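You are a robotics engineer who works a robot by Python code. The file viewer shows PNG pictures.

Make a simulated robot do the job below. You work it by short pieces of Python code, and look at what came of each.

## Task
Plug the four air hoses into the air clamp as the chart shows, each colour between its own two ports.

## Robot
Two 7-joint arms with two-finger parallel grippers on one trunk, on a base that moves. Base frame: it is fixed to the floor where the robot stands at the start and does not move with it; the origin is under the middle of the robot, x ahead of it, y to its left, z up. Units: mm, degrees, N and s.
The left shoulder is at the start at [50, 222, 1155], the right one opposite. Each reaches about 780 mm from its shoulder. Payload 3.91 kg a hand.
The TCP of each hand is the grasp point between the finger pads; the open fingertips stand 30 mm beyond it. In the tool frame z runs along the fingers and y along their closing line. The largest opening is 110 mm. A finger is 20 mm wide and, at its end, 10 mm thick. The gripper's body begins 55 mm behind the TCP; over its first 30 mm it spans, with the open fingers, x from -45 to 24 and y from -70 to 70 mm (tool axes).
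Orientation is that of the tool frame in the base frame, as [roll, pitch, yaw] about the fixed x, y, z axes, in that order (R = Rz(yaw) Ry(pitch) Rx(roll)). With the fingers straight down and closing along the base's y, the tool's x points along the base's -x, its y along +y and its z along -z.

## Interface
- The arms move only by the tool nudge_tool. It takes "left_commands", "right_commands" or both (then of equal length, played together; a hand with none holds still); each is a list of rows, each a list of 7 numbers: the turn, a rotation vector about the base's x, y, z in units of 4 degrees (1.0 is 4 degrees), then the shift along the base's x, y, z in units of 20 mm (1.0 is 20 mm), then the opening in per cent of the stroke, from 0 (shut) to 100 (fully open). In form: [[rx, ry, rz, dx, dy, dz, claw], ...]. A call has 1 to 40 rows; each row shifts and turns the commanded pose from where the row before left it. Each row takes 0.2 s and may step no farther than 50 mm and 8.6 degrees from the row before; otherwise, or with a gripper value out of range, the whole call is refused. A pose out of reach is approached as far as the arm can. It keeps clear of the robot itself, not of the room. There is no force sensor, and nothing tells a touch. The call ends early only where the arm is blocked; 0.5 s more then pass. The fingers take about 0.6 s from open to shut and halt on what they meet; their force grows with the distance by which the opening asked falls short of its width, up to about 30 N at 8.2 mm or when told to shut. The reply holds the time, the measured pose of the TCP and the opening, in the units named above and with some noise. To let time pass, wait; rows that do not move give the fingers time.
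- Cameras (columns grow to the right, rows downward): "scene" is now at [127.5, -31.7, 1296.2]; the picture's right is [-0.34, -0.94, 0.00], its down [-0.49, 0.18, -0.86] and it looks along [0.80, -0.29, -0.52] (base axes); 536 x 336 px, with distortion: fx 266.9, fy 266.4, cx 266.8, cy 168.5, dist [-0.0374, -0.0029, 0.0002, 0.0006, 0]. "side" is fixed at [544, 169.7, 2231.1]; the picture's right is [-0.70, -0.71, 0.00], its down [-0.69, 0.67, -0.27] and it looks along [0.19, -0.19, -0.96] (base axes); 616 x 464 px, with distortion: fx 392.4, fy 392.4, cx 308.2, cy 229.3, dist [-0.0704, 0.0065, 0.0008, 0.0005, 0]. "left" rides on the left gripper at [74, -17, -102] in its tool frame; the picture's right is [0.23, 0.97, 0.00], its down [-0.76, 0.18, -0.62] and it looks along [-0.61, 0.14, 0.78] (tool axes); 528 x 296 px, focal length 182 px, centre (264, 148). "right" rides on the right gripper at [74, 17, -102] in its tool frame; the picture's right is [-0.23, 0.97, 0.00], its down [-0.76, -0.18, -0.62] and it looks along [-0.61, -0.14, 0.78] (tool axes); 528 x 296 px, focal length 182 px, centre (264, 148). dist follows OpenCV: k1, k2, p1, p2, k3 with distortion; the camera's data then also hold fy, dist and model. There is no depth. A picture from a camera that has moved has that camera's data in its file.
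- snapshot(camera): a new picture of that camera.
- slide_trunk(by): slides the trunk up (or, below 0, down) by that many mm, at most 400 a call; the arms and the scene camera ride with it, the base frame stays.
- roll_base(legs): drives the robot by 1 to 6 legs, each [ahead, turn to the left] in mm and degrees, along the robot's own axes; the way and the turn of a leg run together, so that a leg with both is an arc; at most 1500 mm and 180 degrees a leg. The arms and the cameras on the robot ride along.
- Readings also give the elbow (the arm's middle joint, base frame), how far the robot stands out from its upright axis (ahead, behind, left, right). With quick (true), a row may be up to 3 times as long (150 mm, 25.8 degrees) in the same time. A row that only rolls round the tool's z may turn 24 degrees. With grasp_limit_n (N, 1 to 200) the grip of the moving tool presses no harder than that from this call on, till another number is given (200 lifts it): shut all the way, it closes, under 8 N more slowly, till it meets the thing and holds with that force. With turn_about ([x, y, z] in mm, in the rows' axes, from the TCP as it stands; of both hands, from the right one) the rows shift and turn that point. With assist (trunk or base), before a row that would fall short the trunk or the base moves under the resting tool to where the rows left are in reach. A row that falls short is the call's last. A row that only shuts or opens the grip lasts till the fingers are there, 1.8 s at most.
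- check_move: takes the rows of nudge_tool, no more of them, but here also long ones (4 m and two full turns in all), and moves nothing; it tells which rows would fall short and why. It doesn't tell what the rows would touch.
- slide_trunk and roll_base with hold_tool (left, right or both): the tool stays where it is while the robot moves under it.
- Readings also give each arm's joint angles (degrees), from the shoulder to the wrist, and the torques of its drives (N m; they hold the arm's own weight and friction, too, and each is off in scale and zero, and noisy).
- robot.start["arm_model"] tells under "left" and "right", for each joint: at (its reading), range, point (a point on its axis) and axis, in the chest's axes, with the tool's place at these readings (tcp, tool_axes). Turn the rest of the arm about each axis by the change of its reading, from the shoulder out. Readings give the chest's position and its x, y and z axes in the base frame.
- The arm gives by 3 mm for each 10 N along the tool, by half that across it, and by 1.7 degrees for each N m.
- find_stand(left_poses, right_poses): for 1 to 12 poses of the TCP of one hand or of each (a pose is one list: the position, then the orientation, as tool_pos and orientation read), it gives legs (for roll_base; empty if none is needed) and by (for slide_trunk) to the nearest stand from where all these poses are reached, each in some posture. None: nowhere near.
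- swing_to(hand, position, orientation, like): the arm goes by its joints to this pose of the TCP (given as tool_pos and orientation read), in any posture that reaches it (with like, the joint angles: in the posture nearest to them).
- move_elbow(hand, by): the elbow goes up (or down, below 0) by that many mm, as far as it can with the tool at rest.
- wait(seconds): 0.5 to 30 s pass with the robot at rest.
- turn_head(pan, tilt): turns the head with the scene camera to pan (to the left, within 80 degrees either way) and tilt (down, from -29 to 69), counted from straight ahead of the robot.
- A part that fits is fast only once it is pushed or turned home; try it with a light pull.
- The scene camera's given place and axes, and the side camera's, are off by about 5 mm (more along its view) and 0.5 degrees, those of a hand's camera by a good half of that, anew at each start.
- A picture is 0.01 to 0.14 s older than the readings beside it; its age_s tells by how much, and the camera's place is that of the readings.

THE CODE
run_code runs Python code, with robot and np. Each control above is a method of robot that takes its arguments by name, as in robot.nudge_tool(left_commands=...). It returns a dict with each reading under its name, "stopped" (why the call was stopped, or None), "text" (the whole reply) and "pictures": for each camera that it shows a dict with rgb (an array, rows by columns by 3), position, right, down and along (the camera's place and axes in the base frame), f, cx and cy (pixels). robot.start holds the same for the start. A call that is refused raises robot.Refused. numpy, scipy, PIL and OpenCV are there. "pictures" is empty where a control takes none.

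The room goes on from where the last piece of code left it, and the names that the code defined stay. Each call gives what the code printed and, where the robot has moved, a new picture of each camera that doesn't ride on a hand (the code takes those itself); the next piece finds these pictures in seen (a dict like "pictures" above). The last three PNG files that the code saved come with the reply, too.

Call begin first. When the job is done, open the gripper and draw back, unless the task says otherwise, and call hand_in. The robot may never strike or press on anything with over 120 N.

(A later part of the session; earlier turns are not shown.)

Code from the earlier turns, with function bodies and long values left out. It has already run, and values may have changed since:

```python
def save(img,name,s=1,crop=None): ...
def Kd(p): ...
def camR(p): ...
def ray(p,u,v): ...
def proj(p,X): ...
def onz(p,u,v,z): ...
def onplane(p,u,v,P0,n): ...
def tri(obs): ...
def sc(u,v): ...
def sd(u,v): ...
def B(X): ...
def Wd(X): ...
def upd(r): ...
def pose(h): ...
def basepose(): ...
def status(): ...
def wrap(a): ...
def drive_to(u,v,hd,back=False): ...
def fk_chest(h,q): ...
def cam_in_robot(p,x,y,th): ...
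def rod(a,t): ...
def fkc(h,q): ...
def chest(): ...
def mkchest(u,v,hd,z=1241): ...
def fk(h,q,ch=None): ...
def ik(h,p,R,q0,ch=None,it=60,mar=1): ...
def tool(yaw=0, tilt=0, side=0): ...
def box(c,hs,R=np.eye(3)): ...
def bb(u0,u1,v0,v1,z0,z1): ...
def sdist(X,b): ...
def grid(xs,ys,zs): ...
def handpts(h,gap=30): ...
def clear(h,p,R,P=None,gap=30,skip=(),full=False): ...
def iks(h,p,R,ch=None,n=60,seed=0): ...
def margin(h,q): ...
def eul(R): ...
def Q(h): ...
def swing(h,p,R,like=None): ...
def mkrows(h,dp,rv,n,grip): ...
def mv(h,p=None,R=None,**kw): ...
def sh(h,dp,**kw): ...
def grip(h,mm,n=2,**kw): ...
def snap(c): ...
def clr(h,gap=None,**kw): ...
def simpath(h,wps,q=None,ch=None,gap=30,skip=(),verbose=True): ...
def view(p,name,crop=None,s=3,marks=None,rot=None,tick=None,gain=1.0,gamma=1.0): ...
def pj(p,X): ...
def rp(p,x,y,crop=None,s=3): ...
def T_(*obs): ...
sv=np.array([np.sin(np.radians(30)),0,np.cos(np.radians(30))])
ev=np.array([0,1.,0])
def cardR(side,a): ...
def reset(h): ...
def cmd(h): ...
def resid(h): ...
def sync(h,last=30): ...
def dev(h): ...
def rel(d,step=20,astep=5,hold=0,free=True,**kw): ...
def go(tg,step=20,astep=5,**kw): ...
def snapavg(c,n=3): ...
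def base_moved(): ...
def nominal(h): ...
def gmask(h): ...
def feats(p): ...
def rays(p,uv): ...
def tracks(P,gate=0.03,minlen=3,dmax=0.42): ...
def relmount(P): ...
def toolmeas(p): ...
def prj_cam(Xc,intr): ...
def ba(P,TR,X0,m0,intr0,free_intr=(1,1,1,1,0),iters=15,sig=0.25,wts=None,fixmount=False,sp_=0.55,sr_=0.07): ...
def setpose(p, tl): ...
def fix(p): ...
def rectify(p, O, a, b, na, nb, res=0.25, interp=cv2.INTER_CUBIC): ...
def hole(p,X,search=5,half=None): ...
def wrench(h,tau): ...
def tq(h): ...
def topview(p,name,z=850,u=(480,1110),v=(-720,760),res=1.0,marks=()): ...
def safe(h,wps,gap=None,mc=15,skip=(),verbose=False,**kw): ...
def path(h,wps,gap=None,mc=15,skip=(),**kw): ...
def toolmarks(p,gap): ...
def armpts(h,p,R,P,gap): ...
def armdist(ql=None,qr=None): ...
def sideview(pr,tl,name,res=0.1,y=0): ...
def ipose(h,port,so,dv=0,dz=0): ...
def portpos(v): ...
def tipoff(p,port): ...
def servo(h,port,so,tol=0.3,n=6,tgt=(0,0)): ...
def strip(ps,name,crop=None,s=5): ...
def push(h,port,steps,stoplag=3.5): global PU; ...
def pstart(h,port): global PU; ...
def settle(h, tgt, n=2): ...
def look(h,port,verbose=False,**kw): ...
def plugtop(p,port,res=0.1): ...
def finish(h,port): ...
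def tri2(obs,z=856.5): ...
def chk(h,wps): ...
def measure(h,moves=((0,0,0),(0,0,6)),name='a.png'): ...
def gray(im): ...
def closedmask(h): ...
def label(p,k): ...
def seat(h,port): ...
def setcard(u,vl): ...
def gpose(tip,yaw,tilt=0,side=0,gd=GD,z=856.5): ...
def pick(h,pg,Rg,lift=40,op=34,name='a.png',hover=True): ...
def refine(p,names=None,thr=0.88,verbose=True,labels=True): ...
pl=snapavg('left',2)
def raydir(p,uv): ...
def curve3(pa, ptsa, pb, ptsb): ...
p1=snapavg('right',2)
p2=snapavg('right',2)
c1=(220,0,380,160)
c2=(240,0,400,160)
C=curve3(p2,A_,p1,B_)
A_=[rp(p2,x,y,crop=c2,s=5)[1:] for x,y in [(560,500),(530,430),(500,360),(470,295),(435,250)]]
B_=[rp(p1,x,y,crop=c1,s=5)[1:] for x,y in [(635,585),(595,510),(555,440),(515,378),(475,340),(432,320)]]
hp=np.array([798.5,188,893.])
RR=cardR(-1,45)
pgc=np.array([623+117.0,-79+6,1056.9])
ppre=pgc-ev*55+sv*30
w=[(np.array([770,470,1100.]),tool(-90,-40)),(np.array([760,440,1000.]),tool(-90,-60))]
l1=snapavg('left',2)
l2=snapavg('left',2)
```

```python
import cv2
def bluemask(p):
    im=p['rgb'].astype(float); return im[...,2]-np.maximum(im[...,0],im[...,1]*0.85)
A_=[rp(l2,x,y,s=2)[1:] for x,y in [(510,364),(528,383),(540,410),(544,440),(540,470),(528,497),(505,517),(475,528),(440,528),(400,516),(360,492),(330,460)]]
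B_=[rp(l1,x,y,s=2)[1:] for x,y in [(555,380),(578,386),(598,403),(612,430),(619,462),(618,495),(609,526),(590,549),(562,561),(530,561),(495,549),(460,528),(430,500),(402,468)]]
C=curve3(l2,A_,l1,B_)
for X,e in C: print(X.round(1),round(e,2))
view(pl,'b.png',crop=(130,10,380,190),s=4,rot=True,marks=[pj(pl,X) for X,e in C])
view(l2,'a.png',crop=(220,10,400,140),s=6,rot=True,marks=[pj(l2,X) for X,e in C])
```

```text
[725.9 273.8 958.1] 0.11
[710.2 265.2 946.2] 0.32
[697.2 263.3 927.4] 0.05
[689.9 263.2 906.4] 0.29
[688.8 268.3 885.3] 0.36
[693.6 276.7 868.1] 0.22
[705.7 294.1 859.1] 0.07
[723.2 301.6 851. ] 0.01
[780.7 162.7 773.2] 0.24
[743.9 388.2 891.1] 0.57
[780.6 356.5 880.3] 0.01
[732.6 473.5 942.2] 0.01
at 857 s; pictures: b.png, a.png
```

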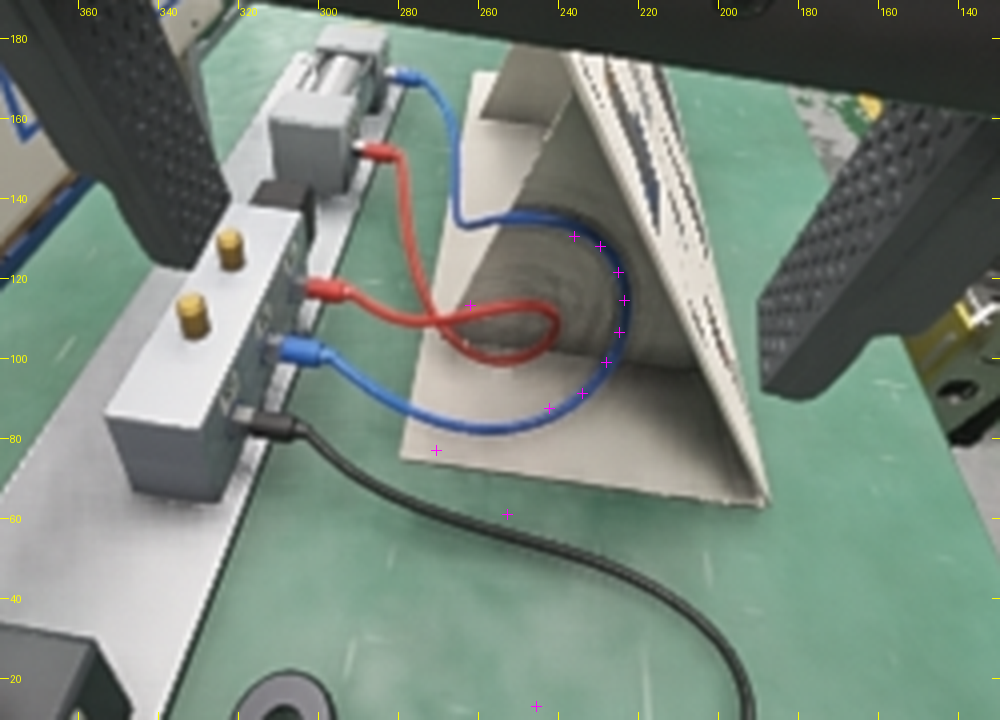

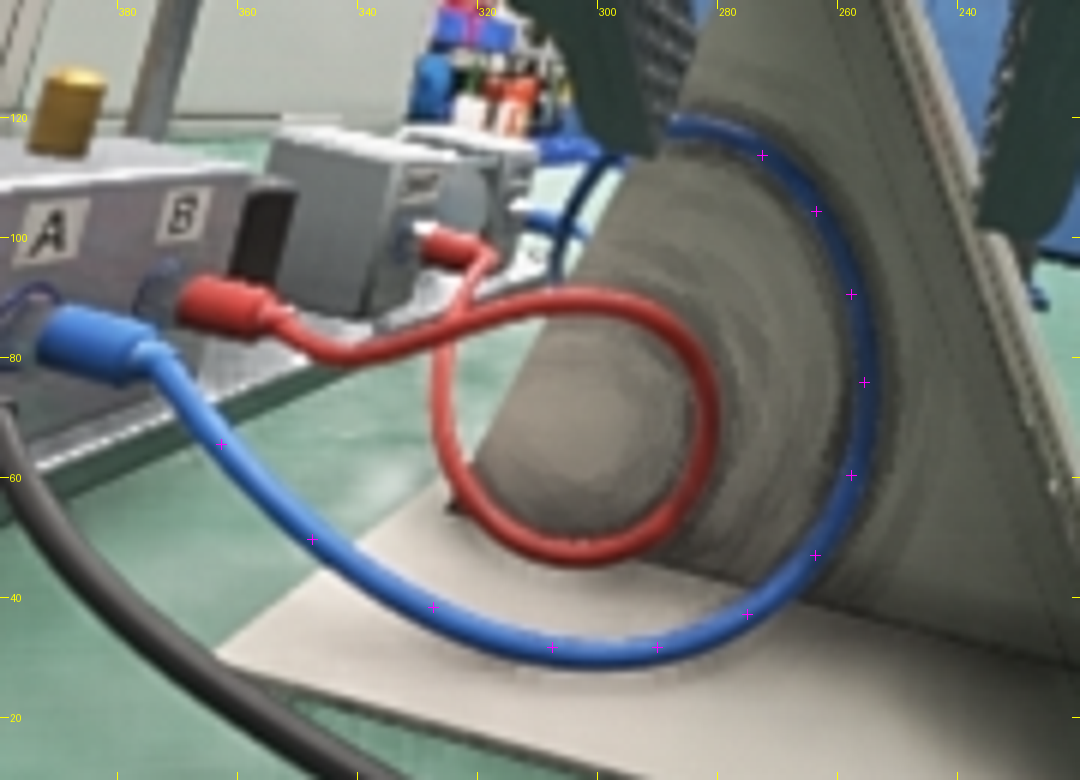

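```python
path('left',[(np.array([760,470,1080.]),tool(-90,-35))])
grip('left',80,n=2)
mv('right',ppre,RR)
mv('right',pgc-ev*28+sv*15,RR,step=10)
pr=snap('right')
view(pr,'c.png',s=2,rot=True,marks=[pj(pr,[pgc+sv*t-ev*6 for t in (-200,-100,0,60)])])
```

```text
at 861 s; pictures: scene, side, c.png
```

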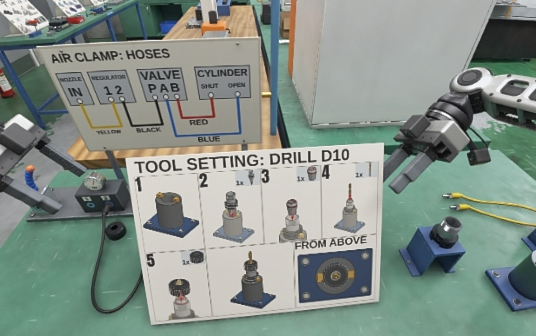

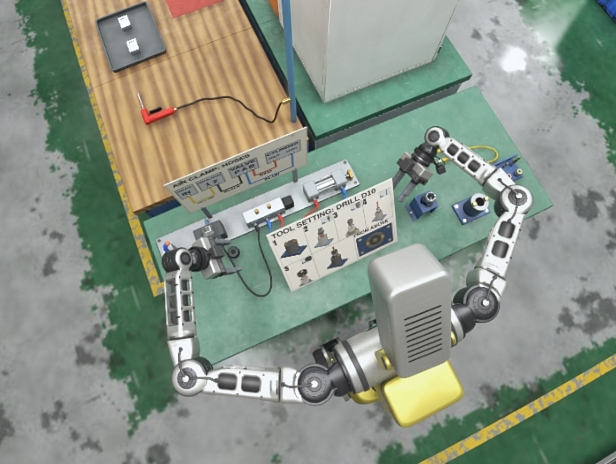

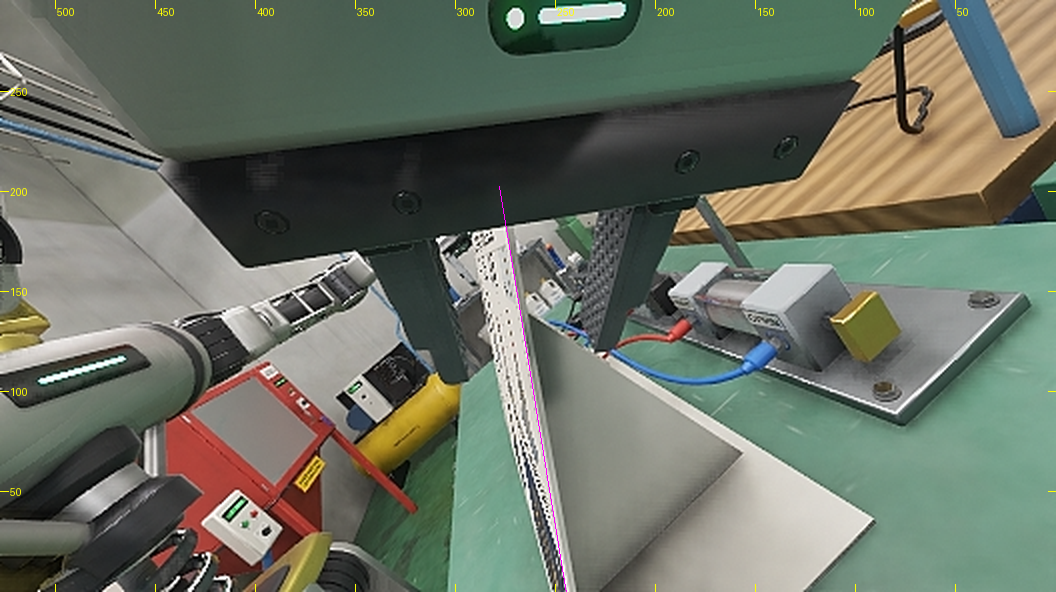

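```python
pgc=pgc+[1.5,0,0]
mv('right',pgc,RR,step=8)
grip('right',0,n=6)
print(dev('right'), pose('right')[0])
sh('right',[-55,-30,0],step=7,free=False)
print(dev('right'))
pl=snap('left')
view(pl,'b.png',s=2,rot=True)
view(snap('right'),'c.png',s=2,rot=True)
```

```text
[-2.15 -2.23  0.5   0.18  0.06  0.77] [ 739.35  -75.23 1057.4 ]
[-1.64 -1.66 -0.    0.27  0.01 -0.23]
at 867 s; pictures: scene, side, b.png, c.png
```

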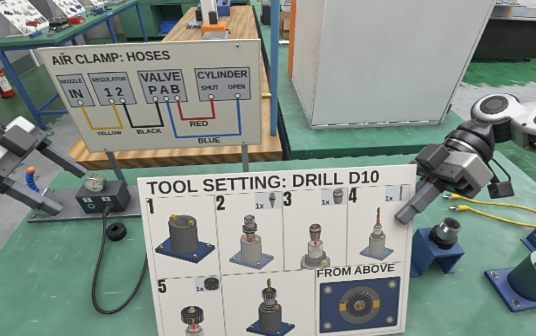

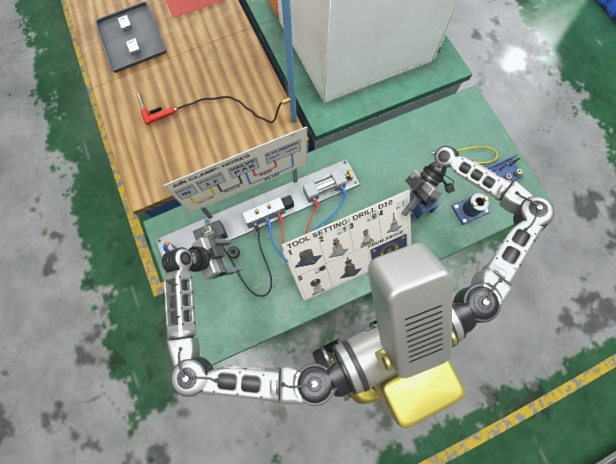

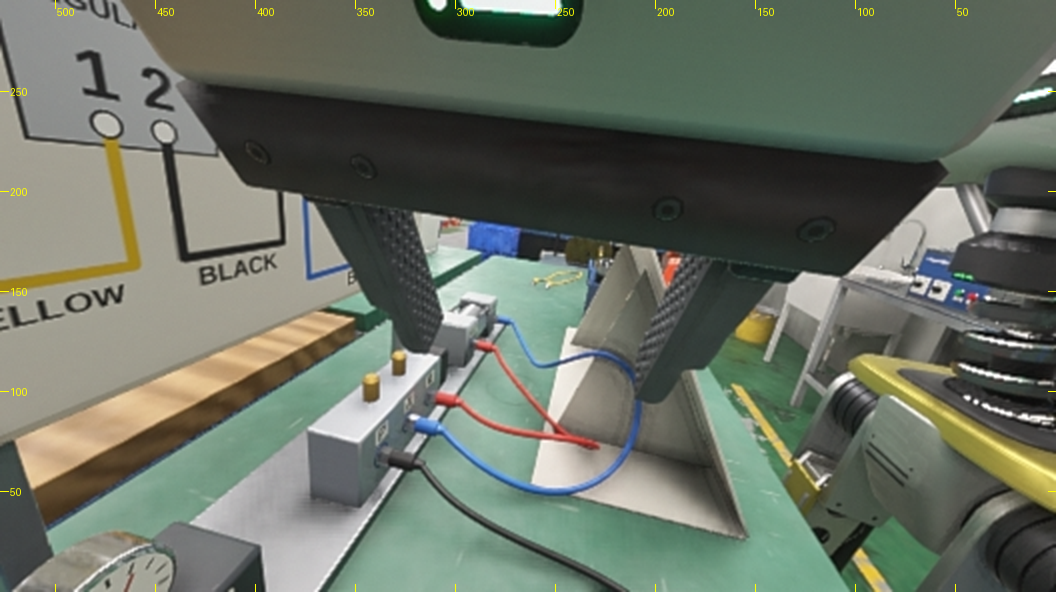

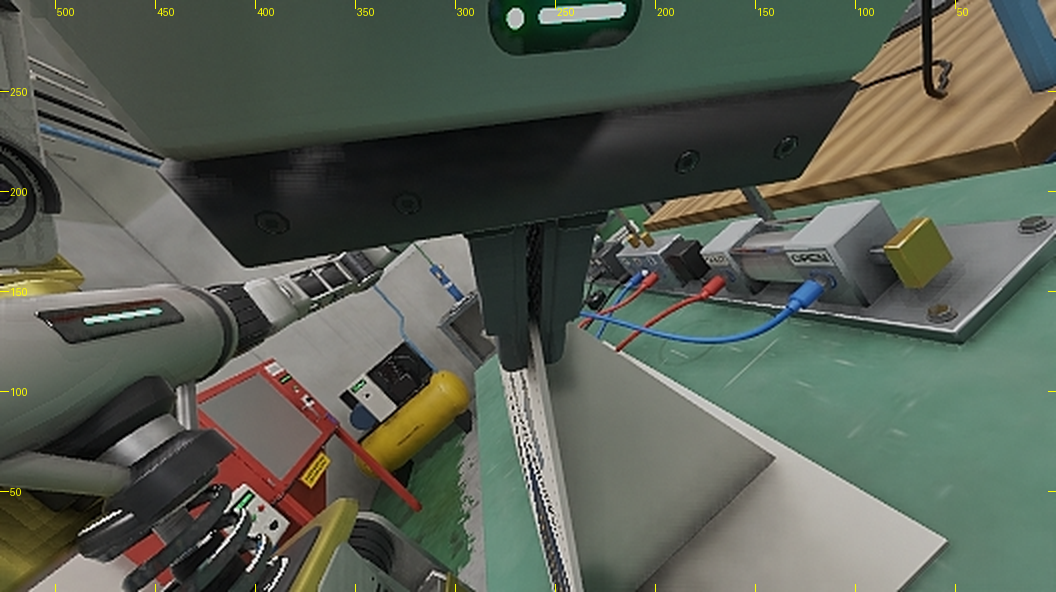

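```python
sh('right',[-55,-41,0],step=7,free=False)
print(dev('right'), cmd('right')[0])
setcard(512,270)
pl=snapavg('left',2)
view(pl,'b.png',crop=(150,0,380,160),s=5,rot=True)
view(snap('right'),'c.png',s=2,rot=True)
```

```text
[-0.34  0.83  0.7   0.27  0.01 -0.03] [ 631.5 -144.  1056.9]
at 869 s; pictures: scene, side, b.png, c.png
```

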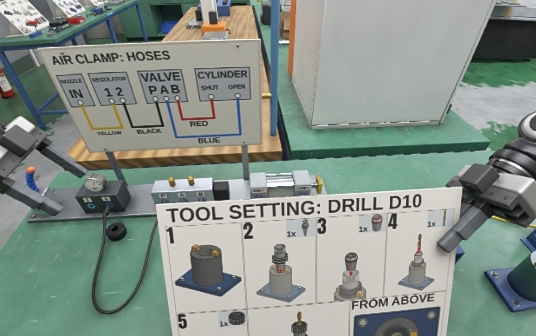

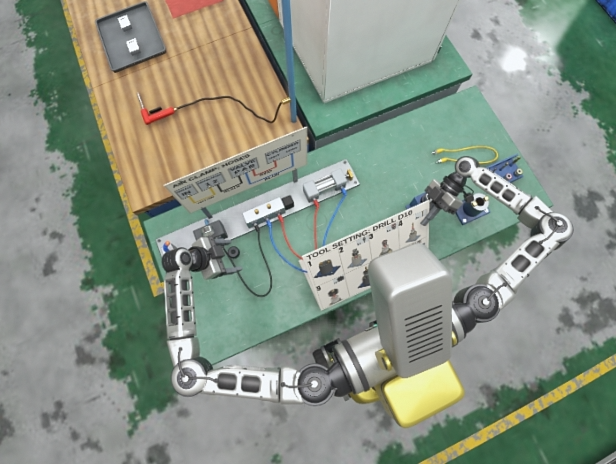

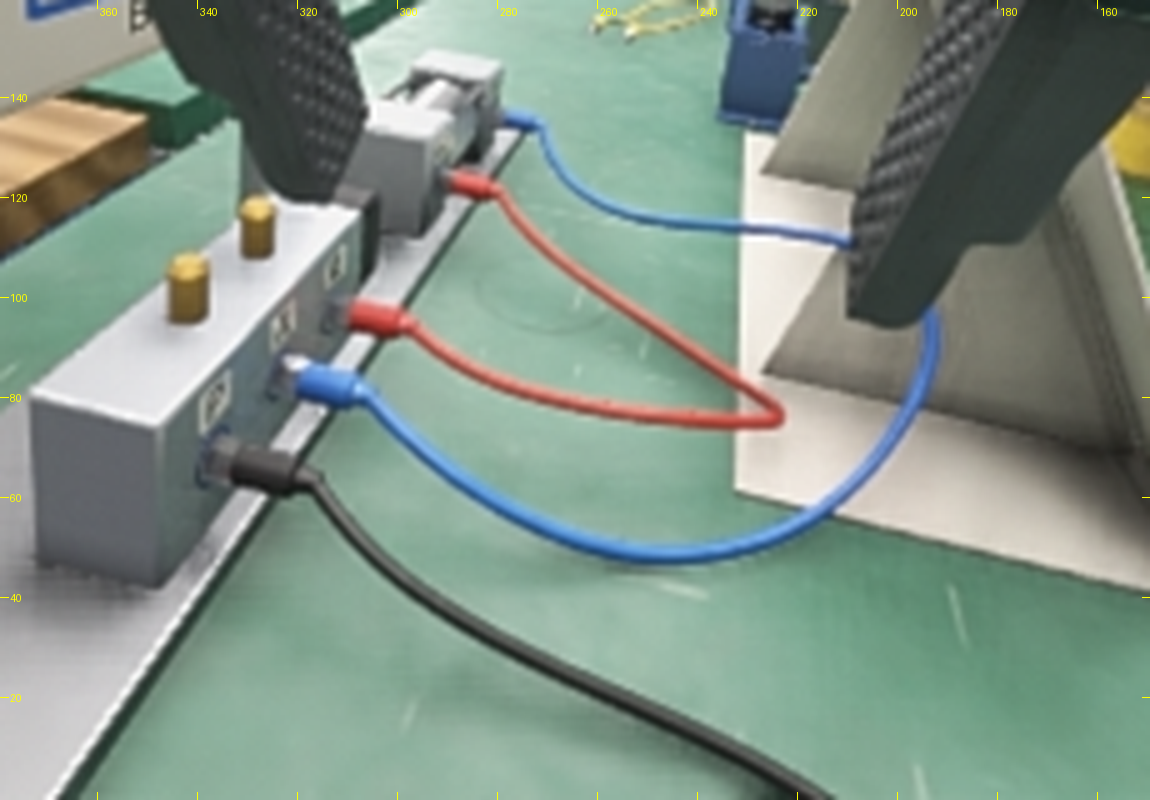

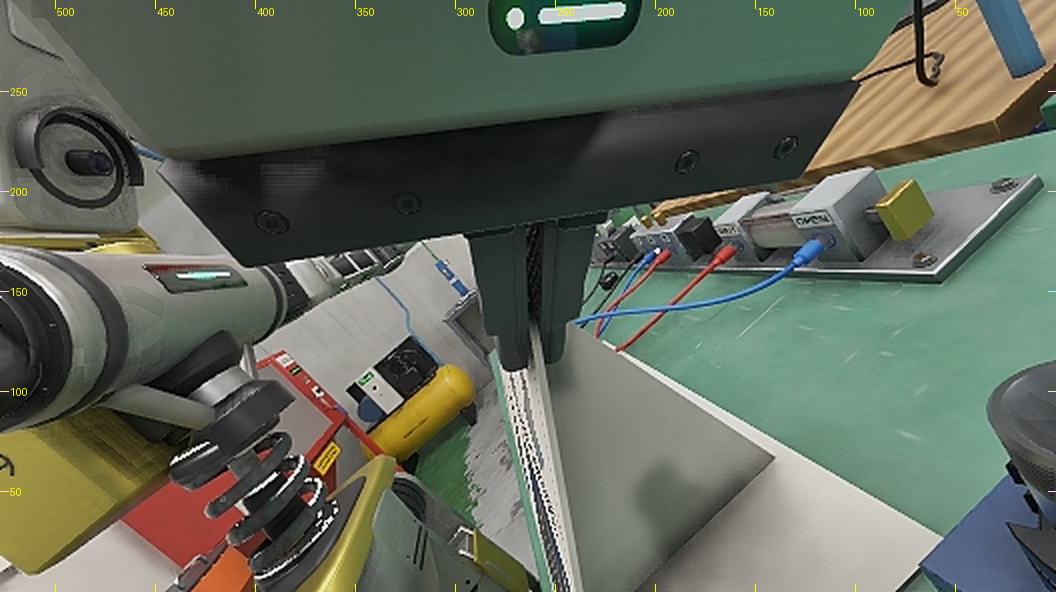

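```python
w=[(np.array([770,420,1050.]),tool(-115,-15)),(np.array([780,390,990.]),tool(-135,-10))]
print(simpath('left',w,gap=80))
grip('left',110,n=2)
path('left',w)
l1=snapavg('left',2)
path('left',[(np.array([720,410,990.]),tool(-135,-10))])
l2=snapavg('left',2)
view(l1,'a.png',s=2,rot=True); view(l2,'b.png',s=2,rot=True)
status()
```

```text
left [ 770.  420. 1050.] ok True margin 26.1 (114.2, 'finger', 'valve') [ 86.05  52.47 -85.86  85.49 102.42 -88.94 -82.9 ]
left [780. 390. 990.] ok True margin 26.9 (71.3, 'finger', 'valve') [ 81.76  44.45 -89.73  82.41  94.84 -85.18 -98.52]
[(True, 26.064393239416646, (114.2, 'finger', 'valve'), array([ 86.05,  52.47, -85.86,  85.49, 102.42, -88.94, -82.9 ])), (True, 26.936987075634036, (71.3, 'finger', 'valve'), array([ 81.76,  44.45, -89.73,  82.41,  94.84, -85.18, -98.52]))]
t 874.3 base [296.89 155.16   0.6 ] chest [ 295.7   151.42 1242.5 ] trunk [-482.0, 0.0] out [503.0, 293.0, 520.0, 569.0]
left [720.04 409.94 987.8 ] x [0.694, 0.701, -0.167] z [-0.121, -0.115, -0.986] gap 110.1 elb [ 520.58  611.47 1214.6 ] q [81.1, 55.7, -91.0, 99.3, 93.3, -83.2, -92.6]
right [ 631.41 -143.29 1057.6 ] x [-0.352, -0.706, -0.614] z [-0.356, 0.708, -0.61] gap 2.9 elb [ 429.44 -356.87 1237.7 ] q [91.4, 79.1, -104.8, 98.3, 140.4, -86.9, -65.3]
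at 874 s; pictures: scene, side, a.png, b.png
```

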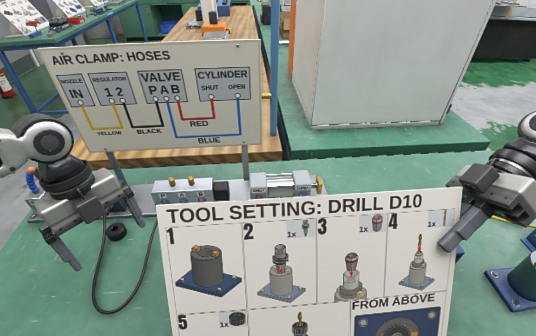

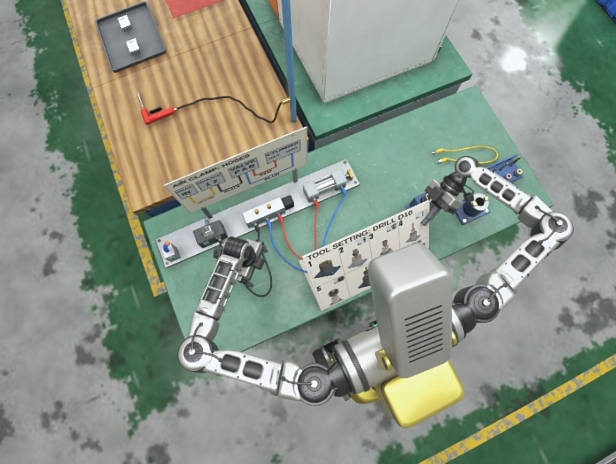

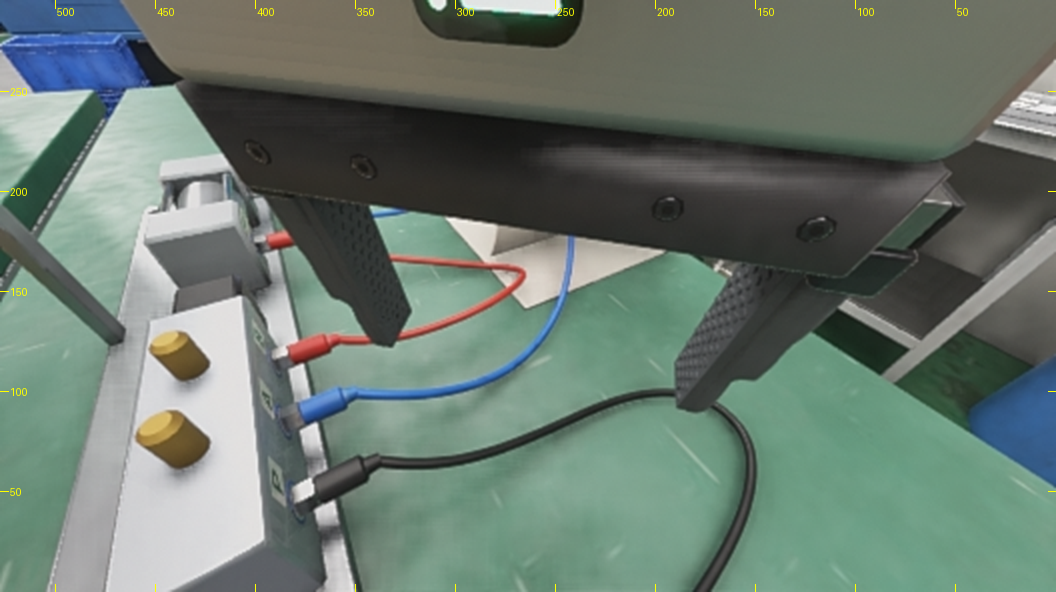

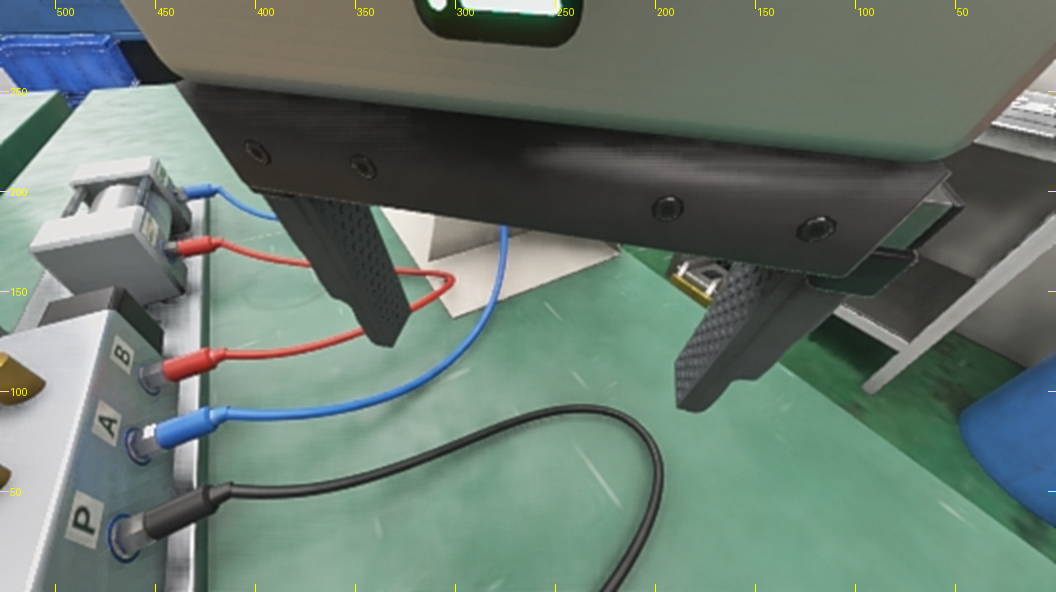

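```python
A_=[rp(l1,x,y,s=2)[1:] for x,y in [(400,395),(440,391),(480,380),(515,362),(540,336),(557,305),(567,272),(571,240)]]
B_=[rp(l2,x,y,s=2)[1:] for x,y in [(230,413),(290,413),(350,405),(400,389),(440,366),(470,337),(490,303),(501,265),(505,228)]]
cc=(150,0,380,160)
D_=[rp(pl,x,y,crop=cc,s=5)[1:] for x,y in [(365,395),(420,450),(480,497),(550,532),(620,552),(690,555),(760,542),(830,508),(880,460),(915,405),(933,350),(930,310)]]
C=curve3(l1,A_,l2,B_); C2=curve3(l1,A_,pl,D_)
for (X,e),(Y,f) in zip(C,C2): print(X.round(1),round(e,2),Y.round(1),round(f,2))
topview(l2,'a.png',z=862,u=(600,900),v=(150,480),res=0.35)
```

```text
[821.7 266.6 798.9] 0.03 [825.1 330.4 888.1] 0.06
[796.3 303.8 835.8] 0.64 [801.9 328.7 871.8] 0.14
[798.2 385.4 952.3] 0.0 [771.8 323.7 856.4] 0.17
[748.8 332.8 872.3] 0.16 [740.8 320.2 852.4] 0.13
[715.1 314.5 862.1] 0.08 [708.6 306.2 849.8] 0.31
[681.4 290.4 860.3] 0.39 [675.6 283.7 851.9] 0.32
[659.2 272.1 874.7] 0.1 [650.3 262.  865. ] 0.51
[640.2 249.6 889.9] 0.25 [635.2 244.1 884.7] 0.09
at 874 s; pictures: a.png
```

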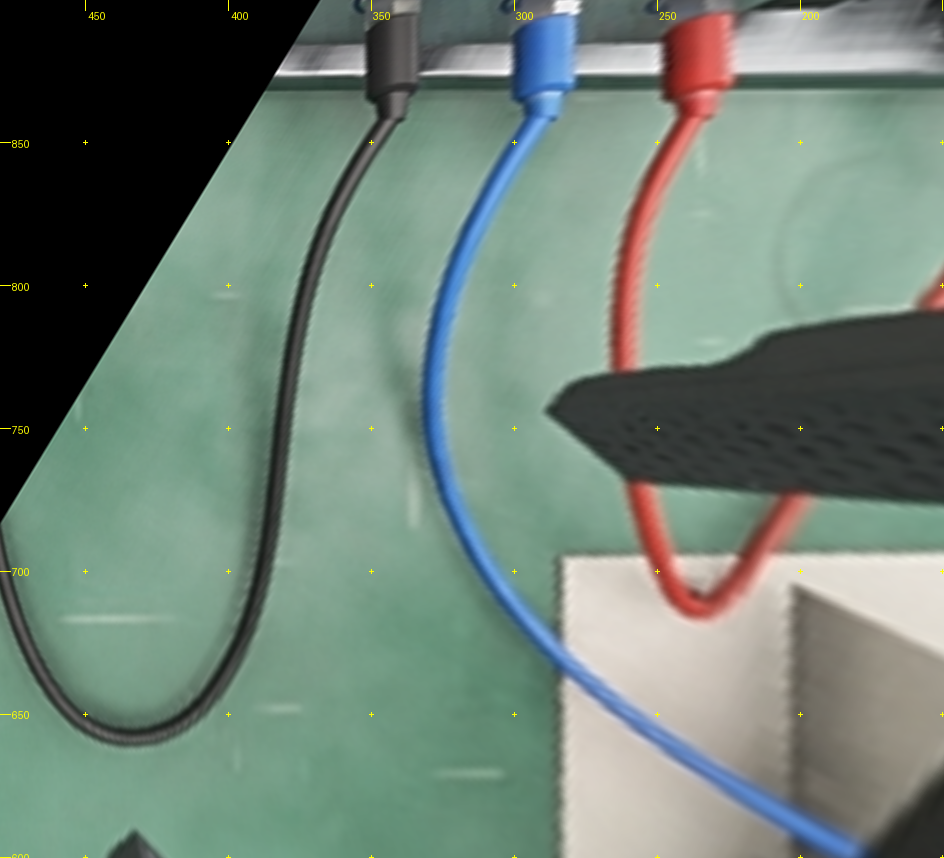

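```python
hp=np.array([712,312,860.])
Rg=tool(-148.5,-5); pg=hp-Rg[:,2]*22.5
print(pg, (pg+Rg[:,2]*30))
def archR(phi):
    c,s=np.cos(np.radians(phi)),np.sin(np.radians(phi))
    return tool(np.degrees(np.arctan2(-0.52,-0.85*c)),-np.degrees(np.arcsin(0.85*s)))
lift=[]
for P,phi in [((712,312,900),18),((735,310,962),42),((790,308,1015),68),((845,312,1030),88),((880,325,1026),92)]:
    R=archR(phi); lift.append((np.array(P,float)-R[:,2]*22.5,R))
simpath('left',[(pg+[0,0,45],Rg),(pg,Rg)]+lift,gap=30,skip=('bench','foot'))
grip('left',32,n=3)
path('left',[(pg+[0,0,35],Rg)],mc=12,skip=('bench','foot'))
l3=snapavg('left',2)
view(l3,'a.png',crop=(170,30,370,180),s=5,rot=True,marks=[pj(l3,hp),pj(l3,[hp-Rg[:,0]*15,hp+Rg[:,0]*15])])
```

```text
[713.67 313.02 882.41] [711.44 311.66 852.53]
left [713.67 313.02 927.41] ok True margin 32.9 (30.1, 'wrist', 'card') [ 76.28  40.46 -95.79  99.61  82.11 -77.32 -89.28]
left [713.67 313.02 882.41] ok True margin 39.3 (31.3, 'wrist', 'card') [ 71.85  38.48 -97.92  95.17  78.69 -72.55 -90.61]
left [716.97 315.2  921.71] ok True margin 36.5 (52.3, 'wrist', 'card') [ 74.13  39.55 -93.43  90.84  92.78 -78.55 -98.21]
left [744.88 318.13 980.51] ok True margin 23.4 (80.3, 'body', 'card') [  75.62   36.    -86.34   72.04  113.74  -91.64 -106.93]
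left [ 799.26  323.12 1028.85] ok True margin 17.2 (46.5, 'wrist', 'hchart') [  75.4    31.17  -79.37   49.35  128.94  -97.76 -103.77]
left [ 846.09  331.08 1041.87] ok True margin 20.6 (49.5, 'wrist', 'hchart') [ 71.67  38.79 -74.45  56.16 134.5  -77.33 -87.74]
left [ 878.91  344.08 1037.87] ok True margin 29.6 (26.5, 'body', 'hchart') [ 72.51  35.32 -74.09  46.99 134.39 -76.09 -88.04]
at 877 s; pictures: scene, side, a.png
```

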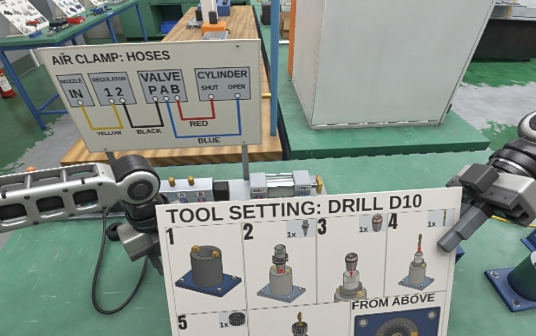

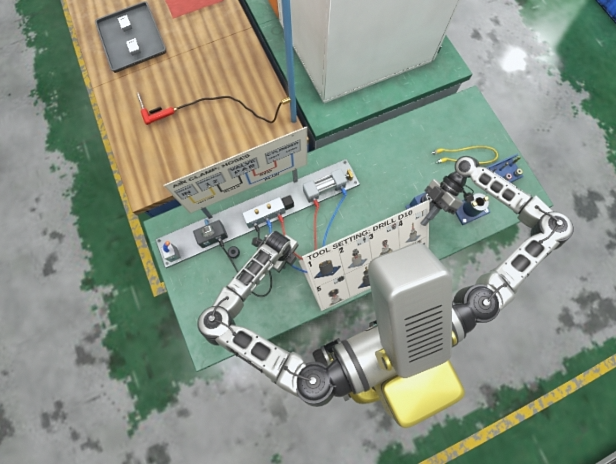

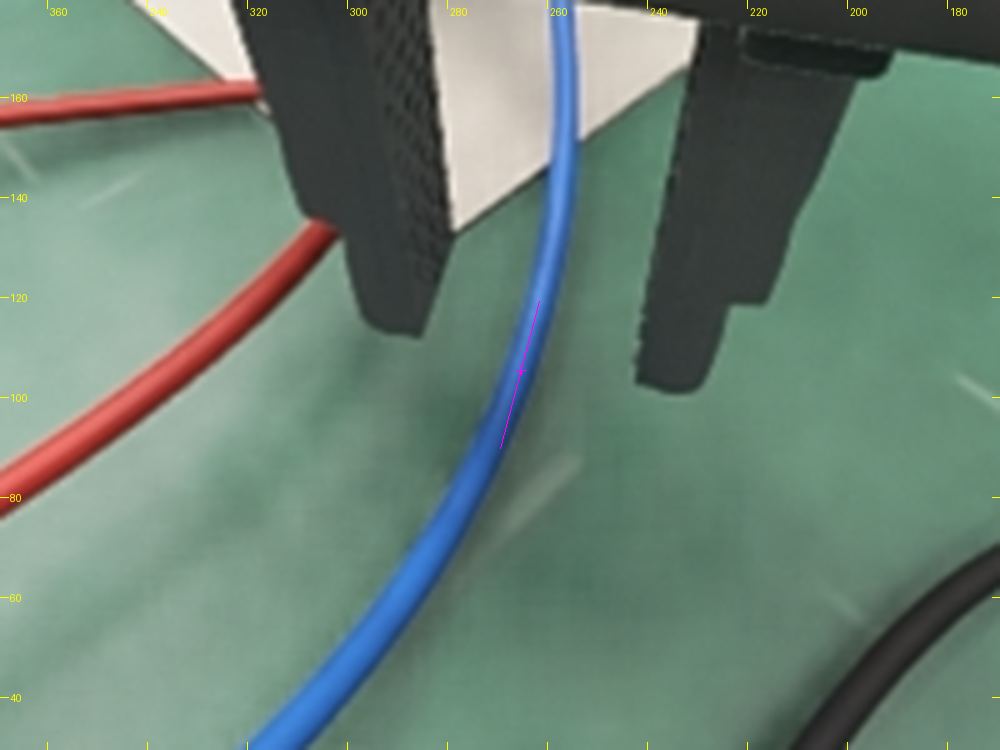

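```python
mv('left',pg+[0,0,0.7],Rg,step=8)
r=grip('left',0,n=5)
status()
view(snap('left'),'a.png',crop=(170,30,370,180),s=4,rot=True)
mv('left',*lift[0],step=8,astep=3)
mv('left',*lift[1],step=10,astep=3)
status()
view(snap('left'),'b.png',s=2,rot=True); view(snap('right'),'c.png',s=2,rot=True)
```

```text
t 880.0 base [296.89 155.16   0.6 ] chest [ 295.64  151.29 1242.6 ] trunk [-482.0, 0.0] out [509.0, 293.0, 454.0, 569.0]
left [716.73 311.76 881.2 ] x [0.851, 0.519, -0.082] z [-0.07, -0.043, -0.997] gap 5.4 elb [ 573.57  546.79 1158.5 ] q [70.5, 37.9, -96.4, 94.6, 77.5, -73.4, -90.8]
right [ 631.32 -143.32 1057.6 ] x [-0.353, -0.707, -0.613] z [-0.357, 0.707, -0.611] gap 2.9 elb [ 429.44 -356.87 1237.7 ] q [91.4, 79.1, -104.8, 98.3, 140.4, -86.9, -65.3]
t 883.4 base [296.89 155.16   0.6 ] chest [ 296.3  152.7 1242.2] trunk [-482.0, 0.0] out [595.0, 293.0, 442.0, 569.0]
left [747.44 318.37 976.8 ] x [0.634, 0.528, -0.565] z [-0.439, -0.356, -0.825] gap 5.3 elb [ 586.74  531.28 1175.4 ] q [74.4, 35.1, -84.5, 71.0, 112.1, -92.7, -106.6]
right [ 631.41 -143.29 1057.7 ] x [-0.353, -0.707, -0.613] z [-0.357, 0.707, -0.611] gap 2.9 elb [ 427.87 -353.18 1238.1 ] q [91.5, 79.1, -104.8, 98.3, 140.4, -87.0, -65.2]
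at 883 s; pictures: scene, side, a.png, b.png, c.png
```

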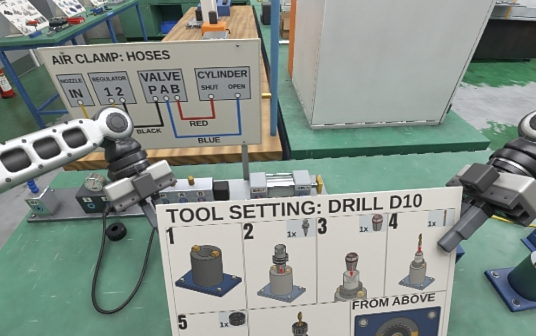

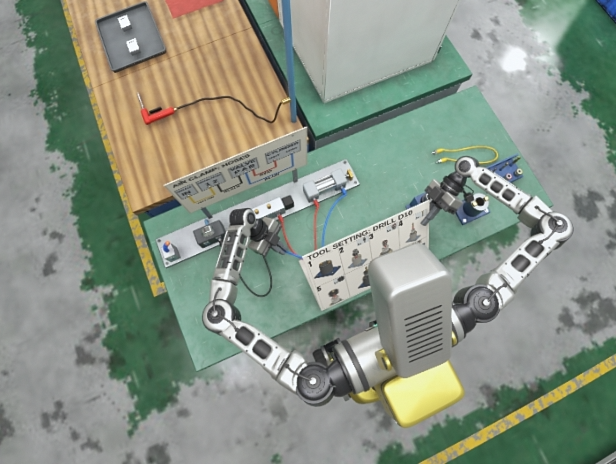

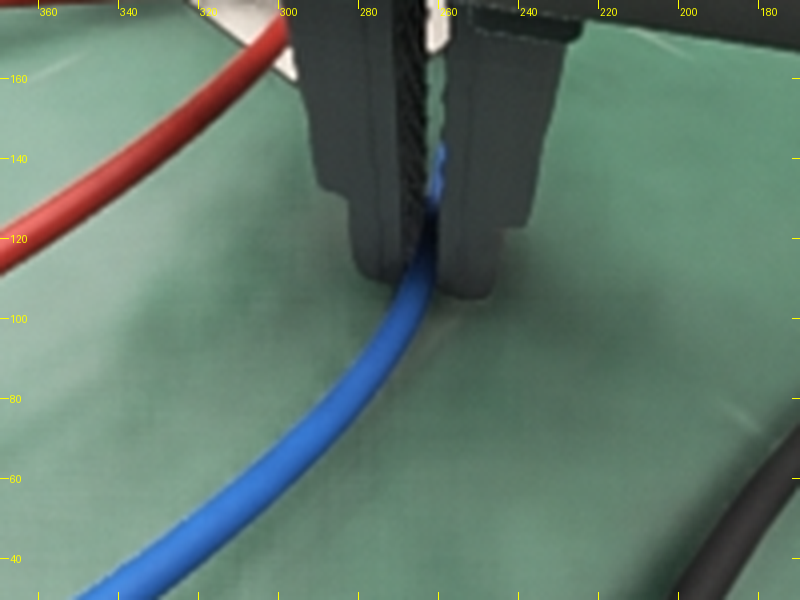

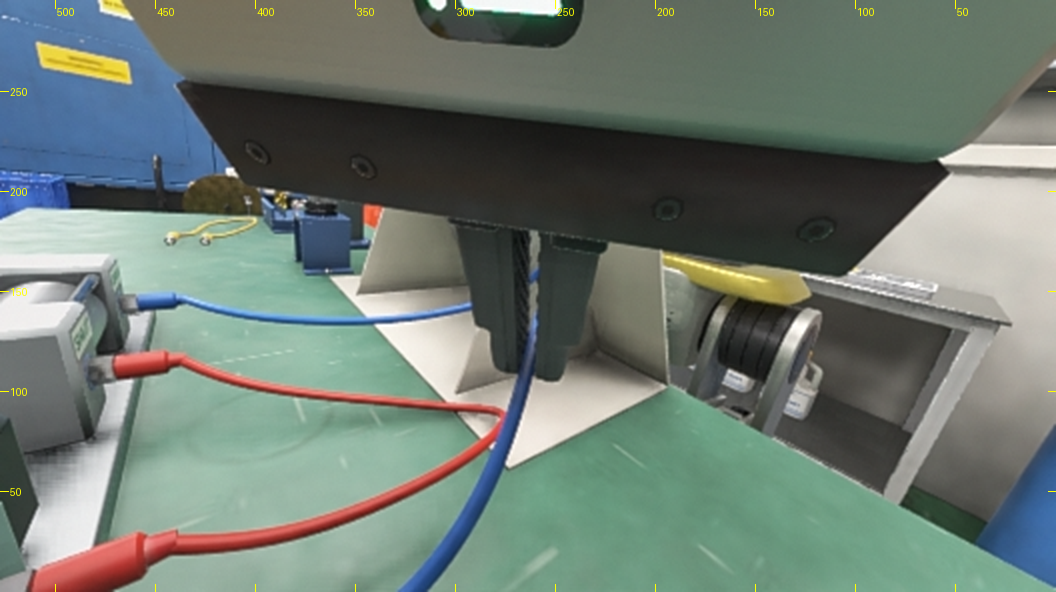

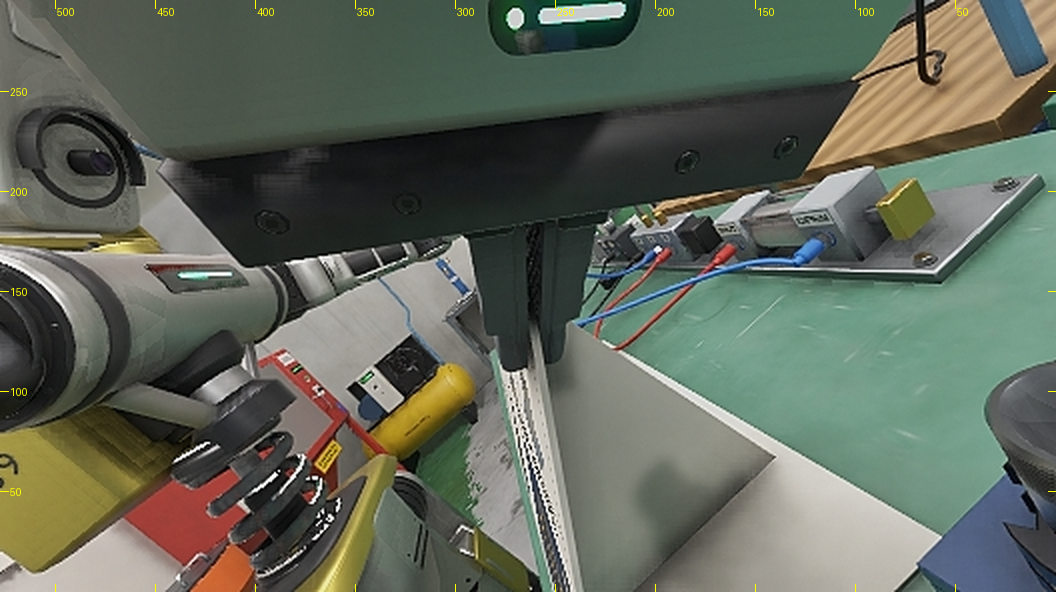

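```python
for w in lift[2:4]: mv('left',*w,step=10,astep=3)
status()
view(snap('left'),'b.png',s=2,rot=True); view(snap('scene'),'c.png',crop=(60,80,360,260),s=4)
```

```text
t 888.3 base [296.89 155.16   0.6 ] chest [ 296.46  152.55 1242.8 ] trunk [-482.0, 0.0] out [618.0, 293.0, 454.0, 569.0]
left [ 848.01  330.01 1039.2 ] x [0.028, 0.529, -0.848] z [-0.053, -0.846, -0.53] gap 5.3 elb [ 572.83  543.31 1164.2 ] q [70.6, 37.6, -72.2, 55.0, 132.3, -78.2, -87.3]
right [ 631.51 -143.25 1057.6 ] x [-0.353, -0.707, -0.613] z [-0.357, 0.707, -0.611] gap 2.9 elb [ 430.69 -354.49 1240.3 ] q [91.7, 79.0, -105.1, 98.3, 140.4, -86.9, -65.4]
at 888 s; pictures: scene, side, b.png, c.png
```

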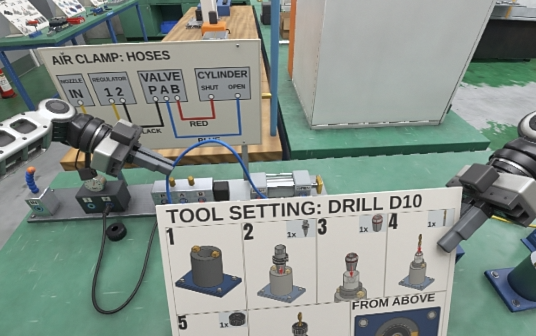

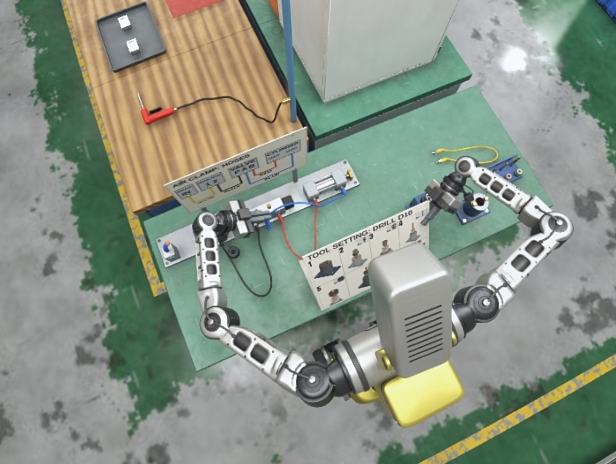

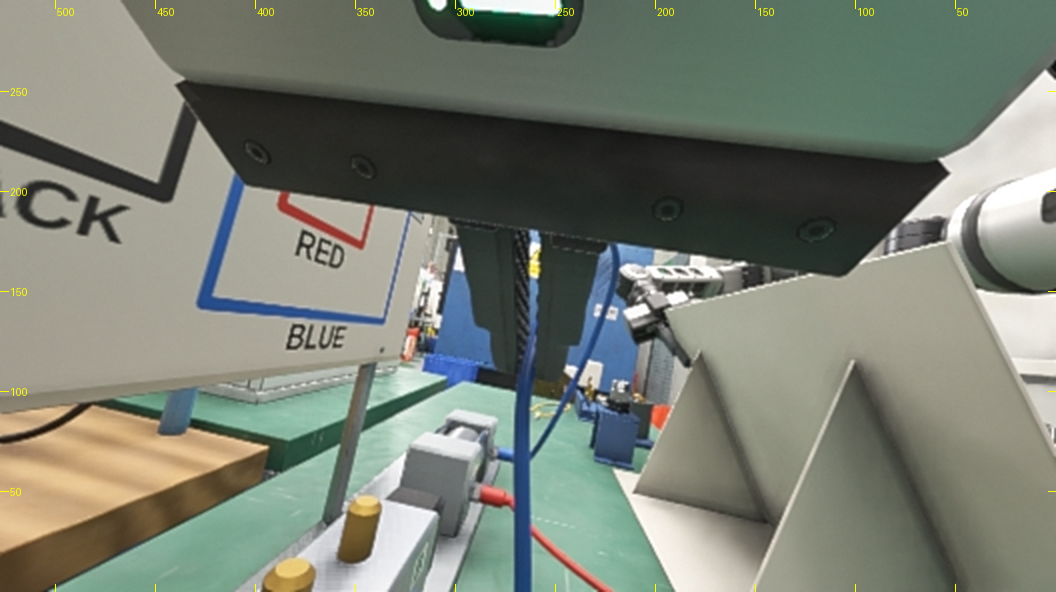

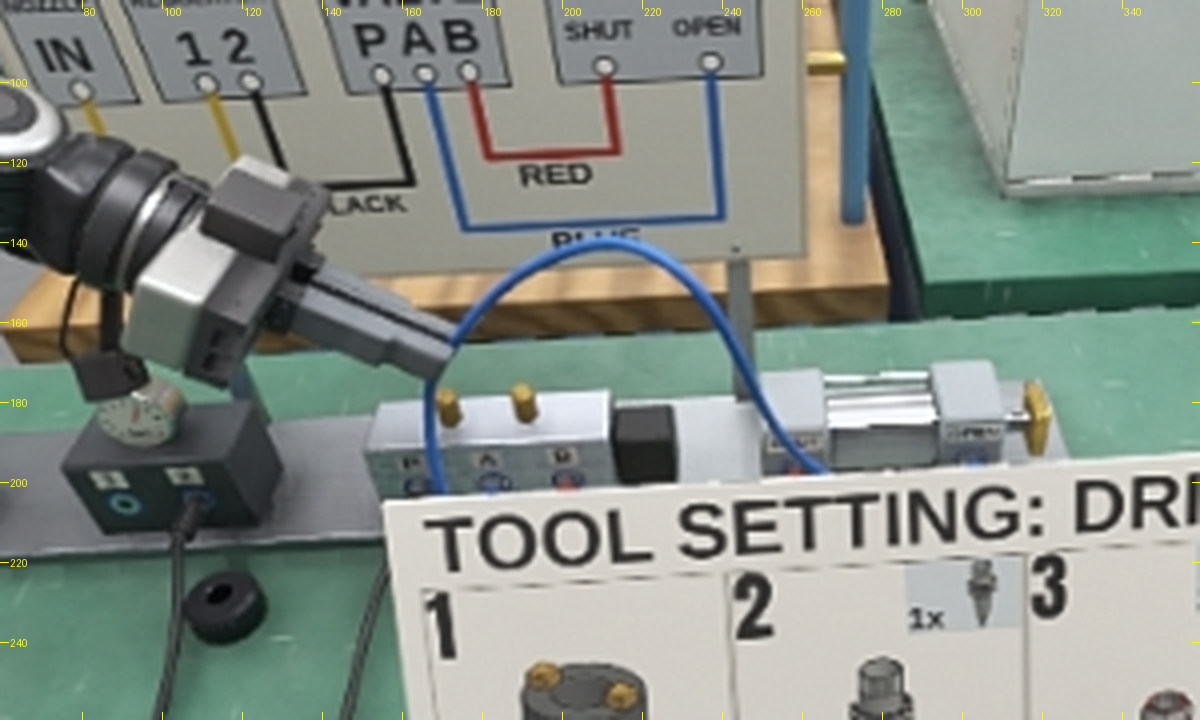

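```python
mv('left',*lift[4],step=8,astep=3)
pc=cmd('right')[0]
print(simpath('right',[(pc+[-14,0,0],RR),(pc+[-14,84,0],RR),(pc+[140,84,0],RR)],gap=3,skip=('card','rib1','rib2','foot')))
sh('right',[-14,0,0],step=5,free=False)
sh('right',[0,84,0],step=7,free=False)
print(dev('right'),cmd('right')[0])
view(snap('left'),'b.png',s=2,rot=True); view(snap('right'),'c.png',s=2,rot=True)
view(snap('side'),'a.png',crop=(230,160,420,320),s=5)
```

```text
right [ 617.5 -144.  1056.9] ok True margin 24.4 (50.9, 'body', 'tools') [  91.87   81.64 -105.23  101.5   139.58  -86.36  -64.62]
right [ 617.5  -60.  1056.9] ok True margin 24.3 (50.9, 'body', 'tools') [  91.41   74.67 -105.23  110.98  139.37  -73.39  -54.65]
right [ 771.5  -60.  1056.9] ok True margin 17.7 (72.8, 'cam', 'tools') [  88.84   47.49 -102.42   67.16  146.33  -87.41  -64.63]
[(True, 24.420496296588453, (50.9, 'body', 'tools'), array([  91.87,   81.64, -105.23,  101.5 ,  139.58,  -86.36,  -64.62])), (True, 24.345408606207116, (50.9, 'body', 'tools'), array([  91.41,   74.67, -105.23,  110.98,  139.37,  -73.39,  -54.65])), (True, 17.67277624093836, (72.8, 'cam', 'tools'), array([  88.84,   47.49, -102.42,   67.16,  146.33,  -87.41,  -64.63]))]
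[-0.82  0.48 -0.4   0.15 -0.01  0.21] [ 617.5  -60.  1056.9]
at 893 s; pictures: scene, side, b.png, c.png, a.png
```

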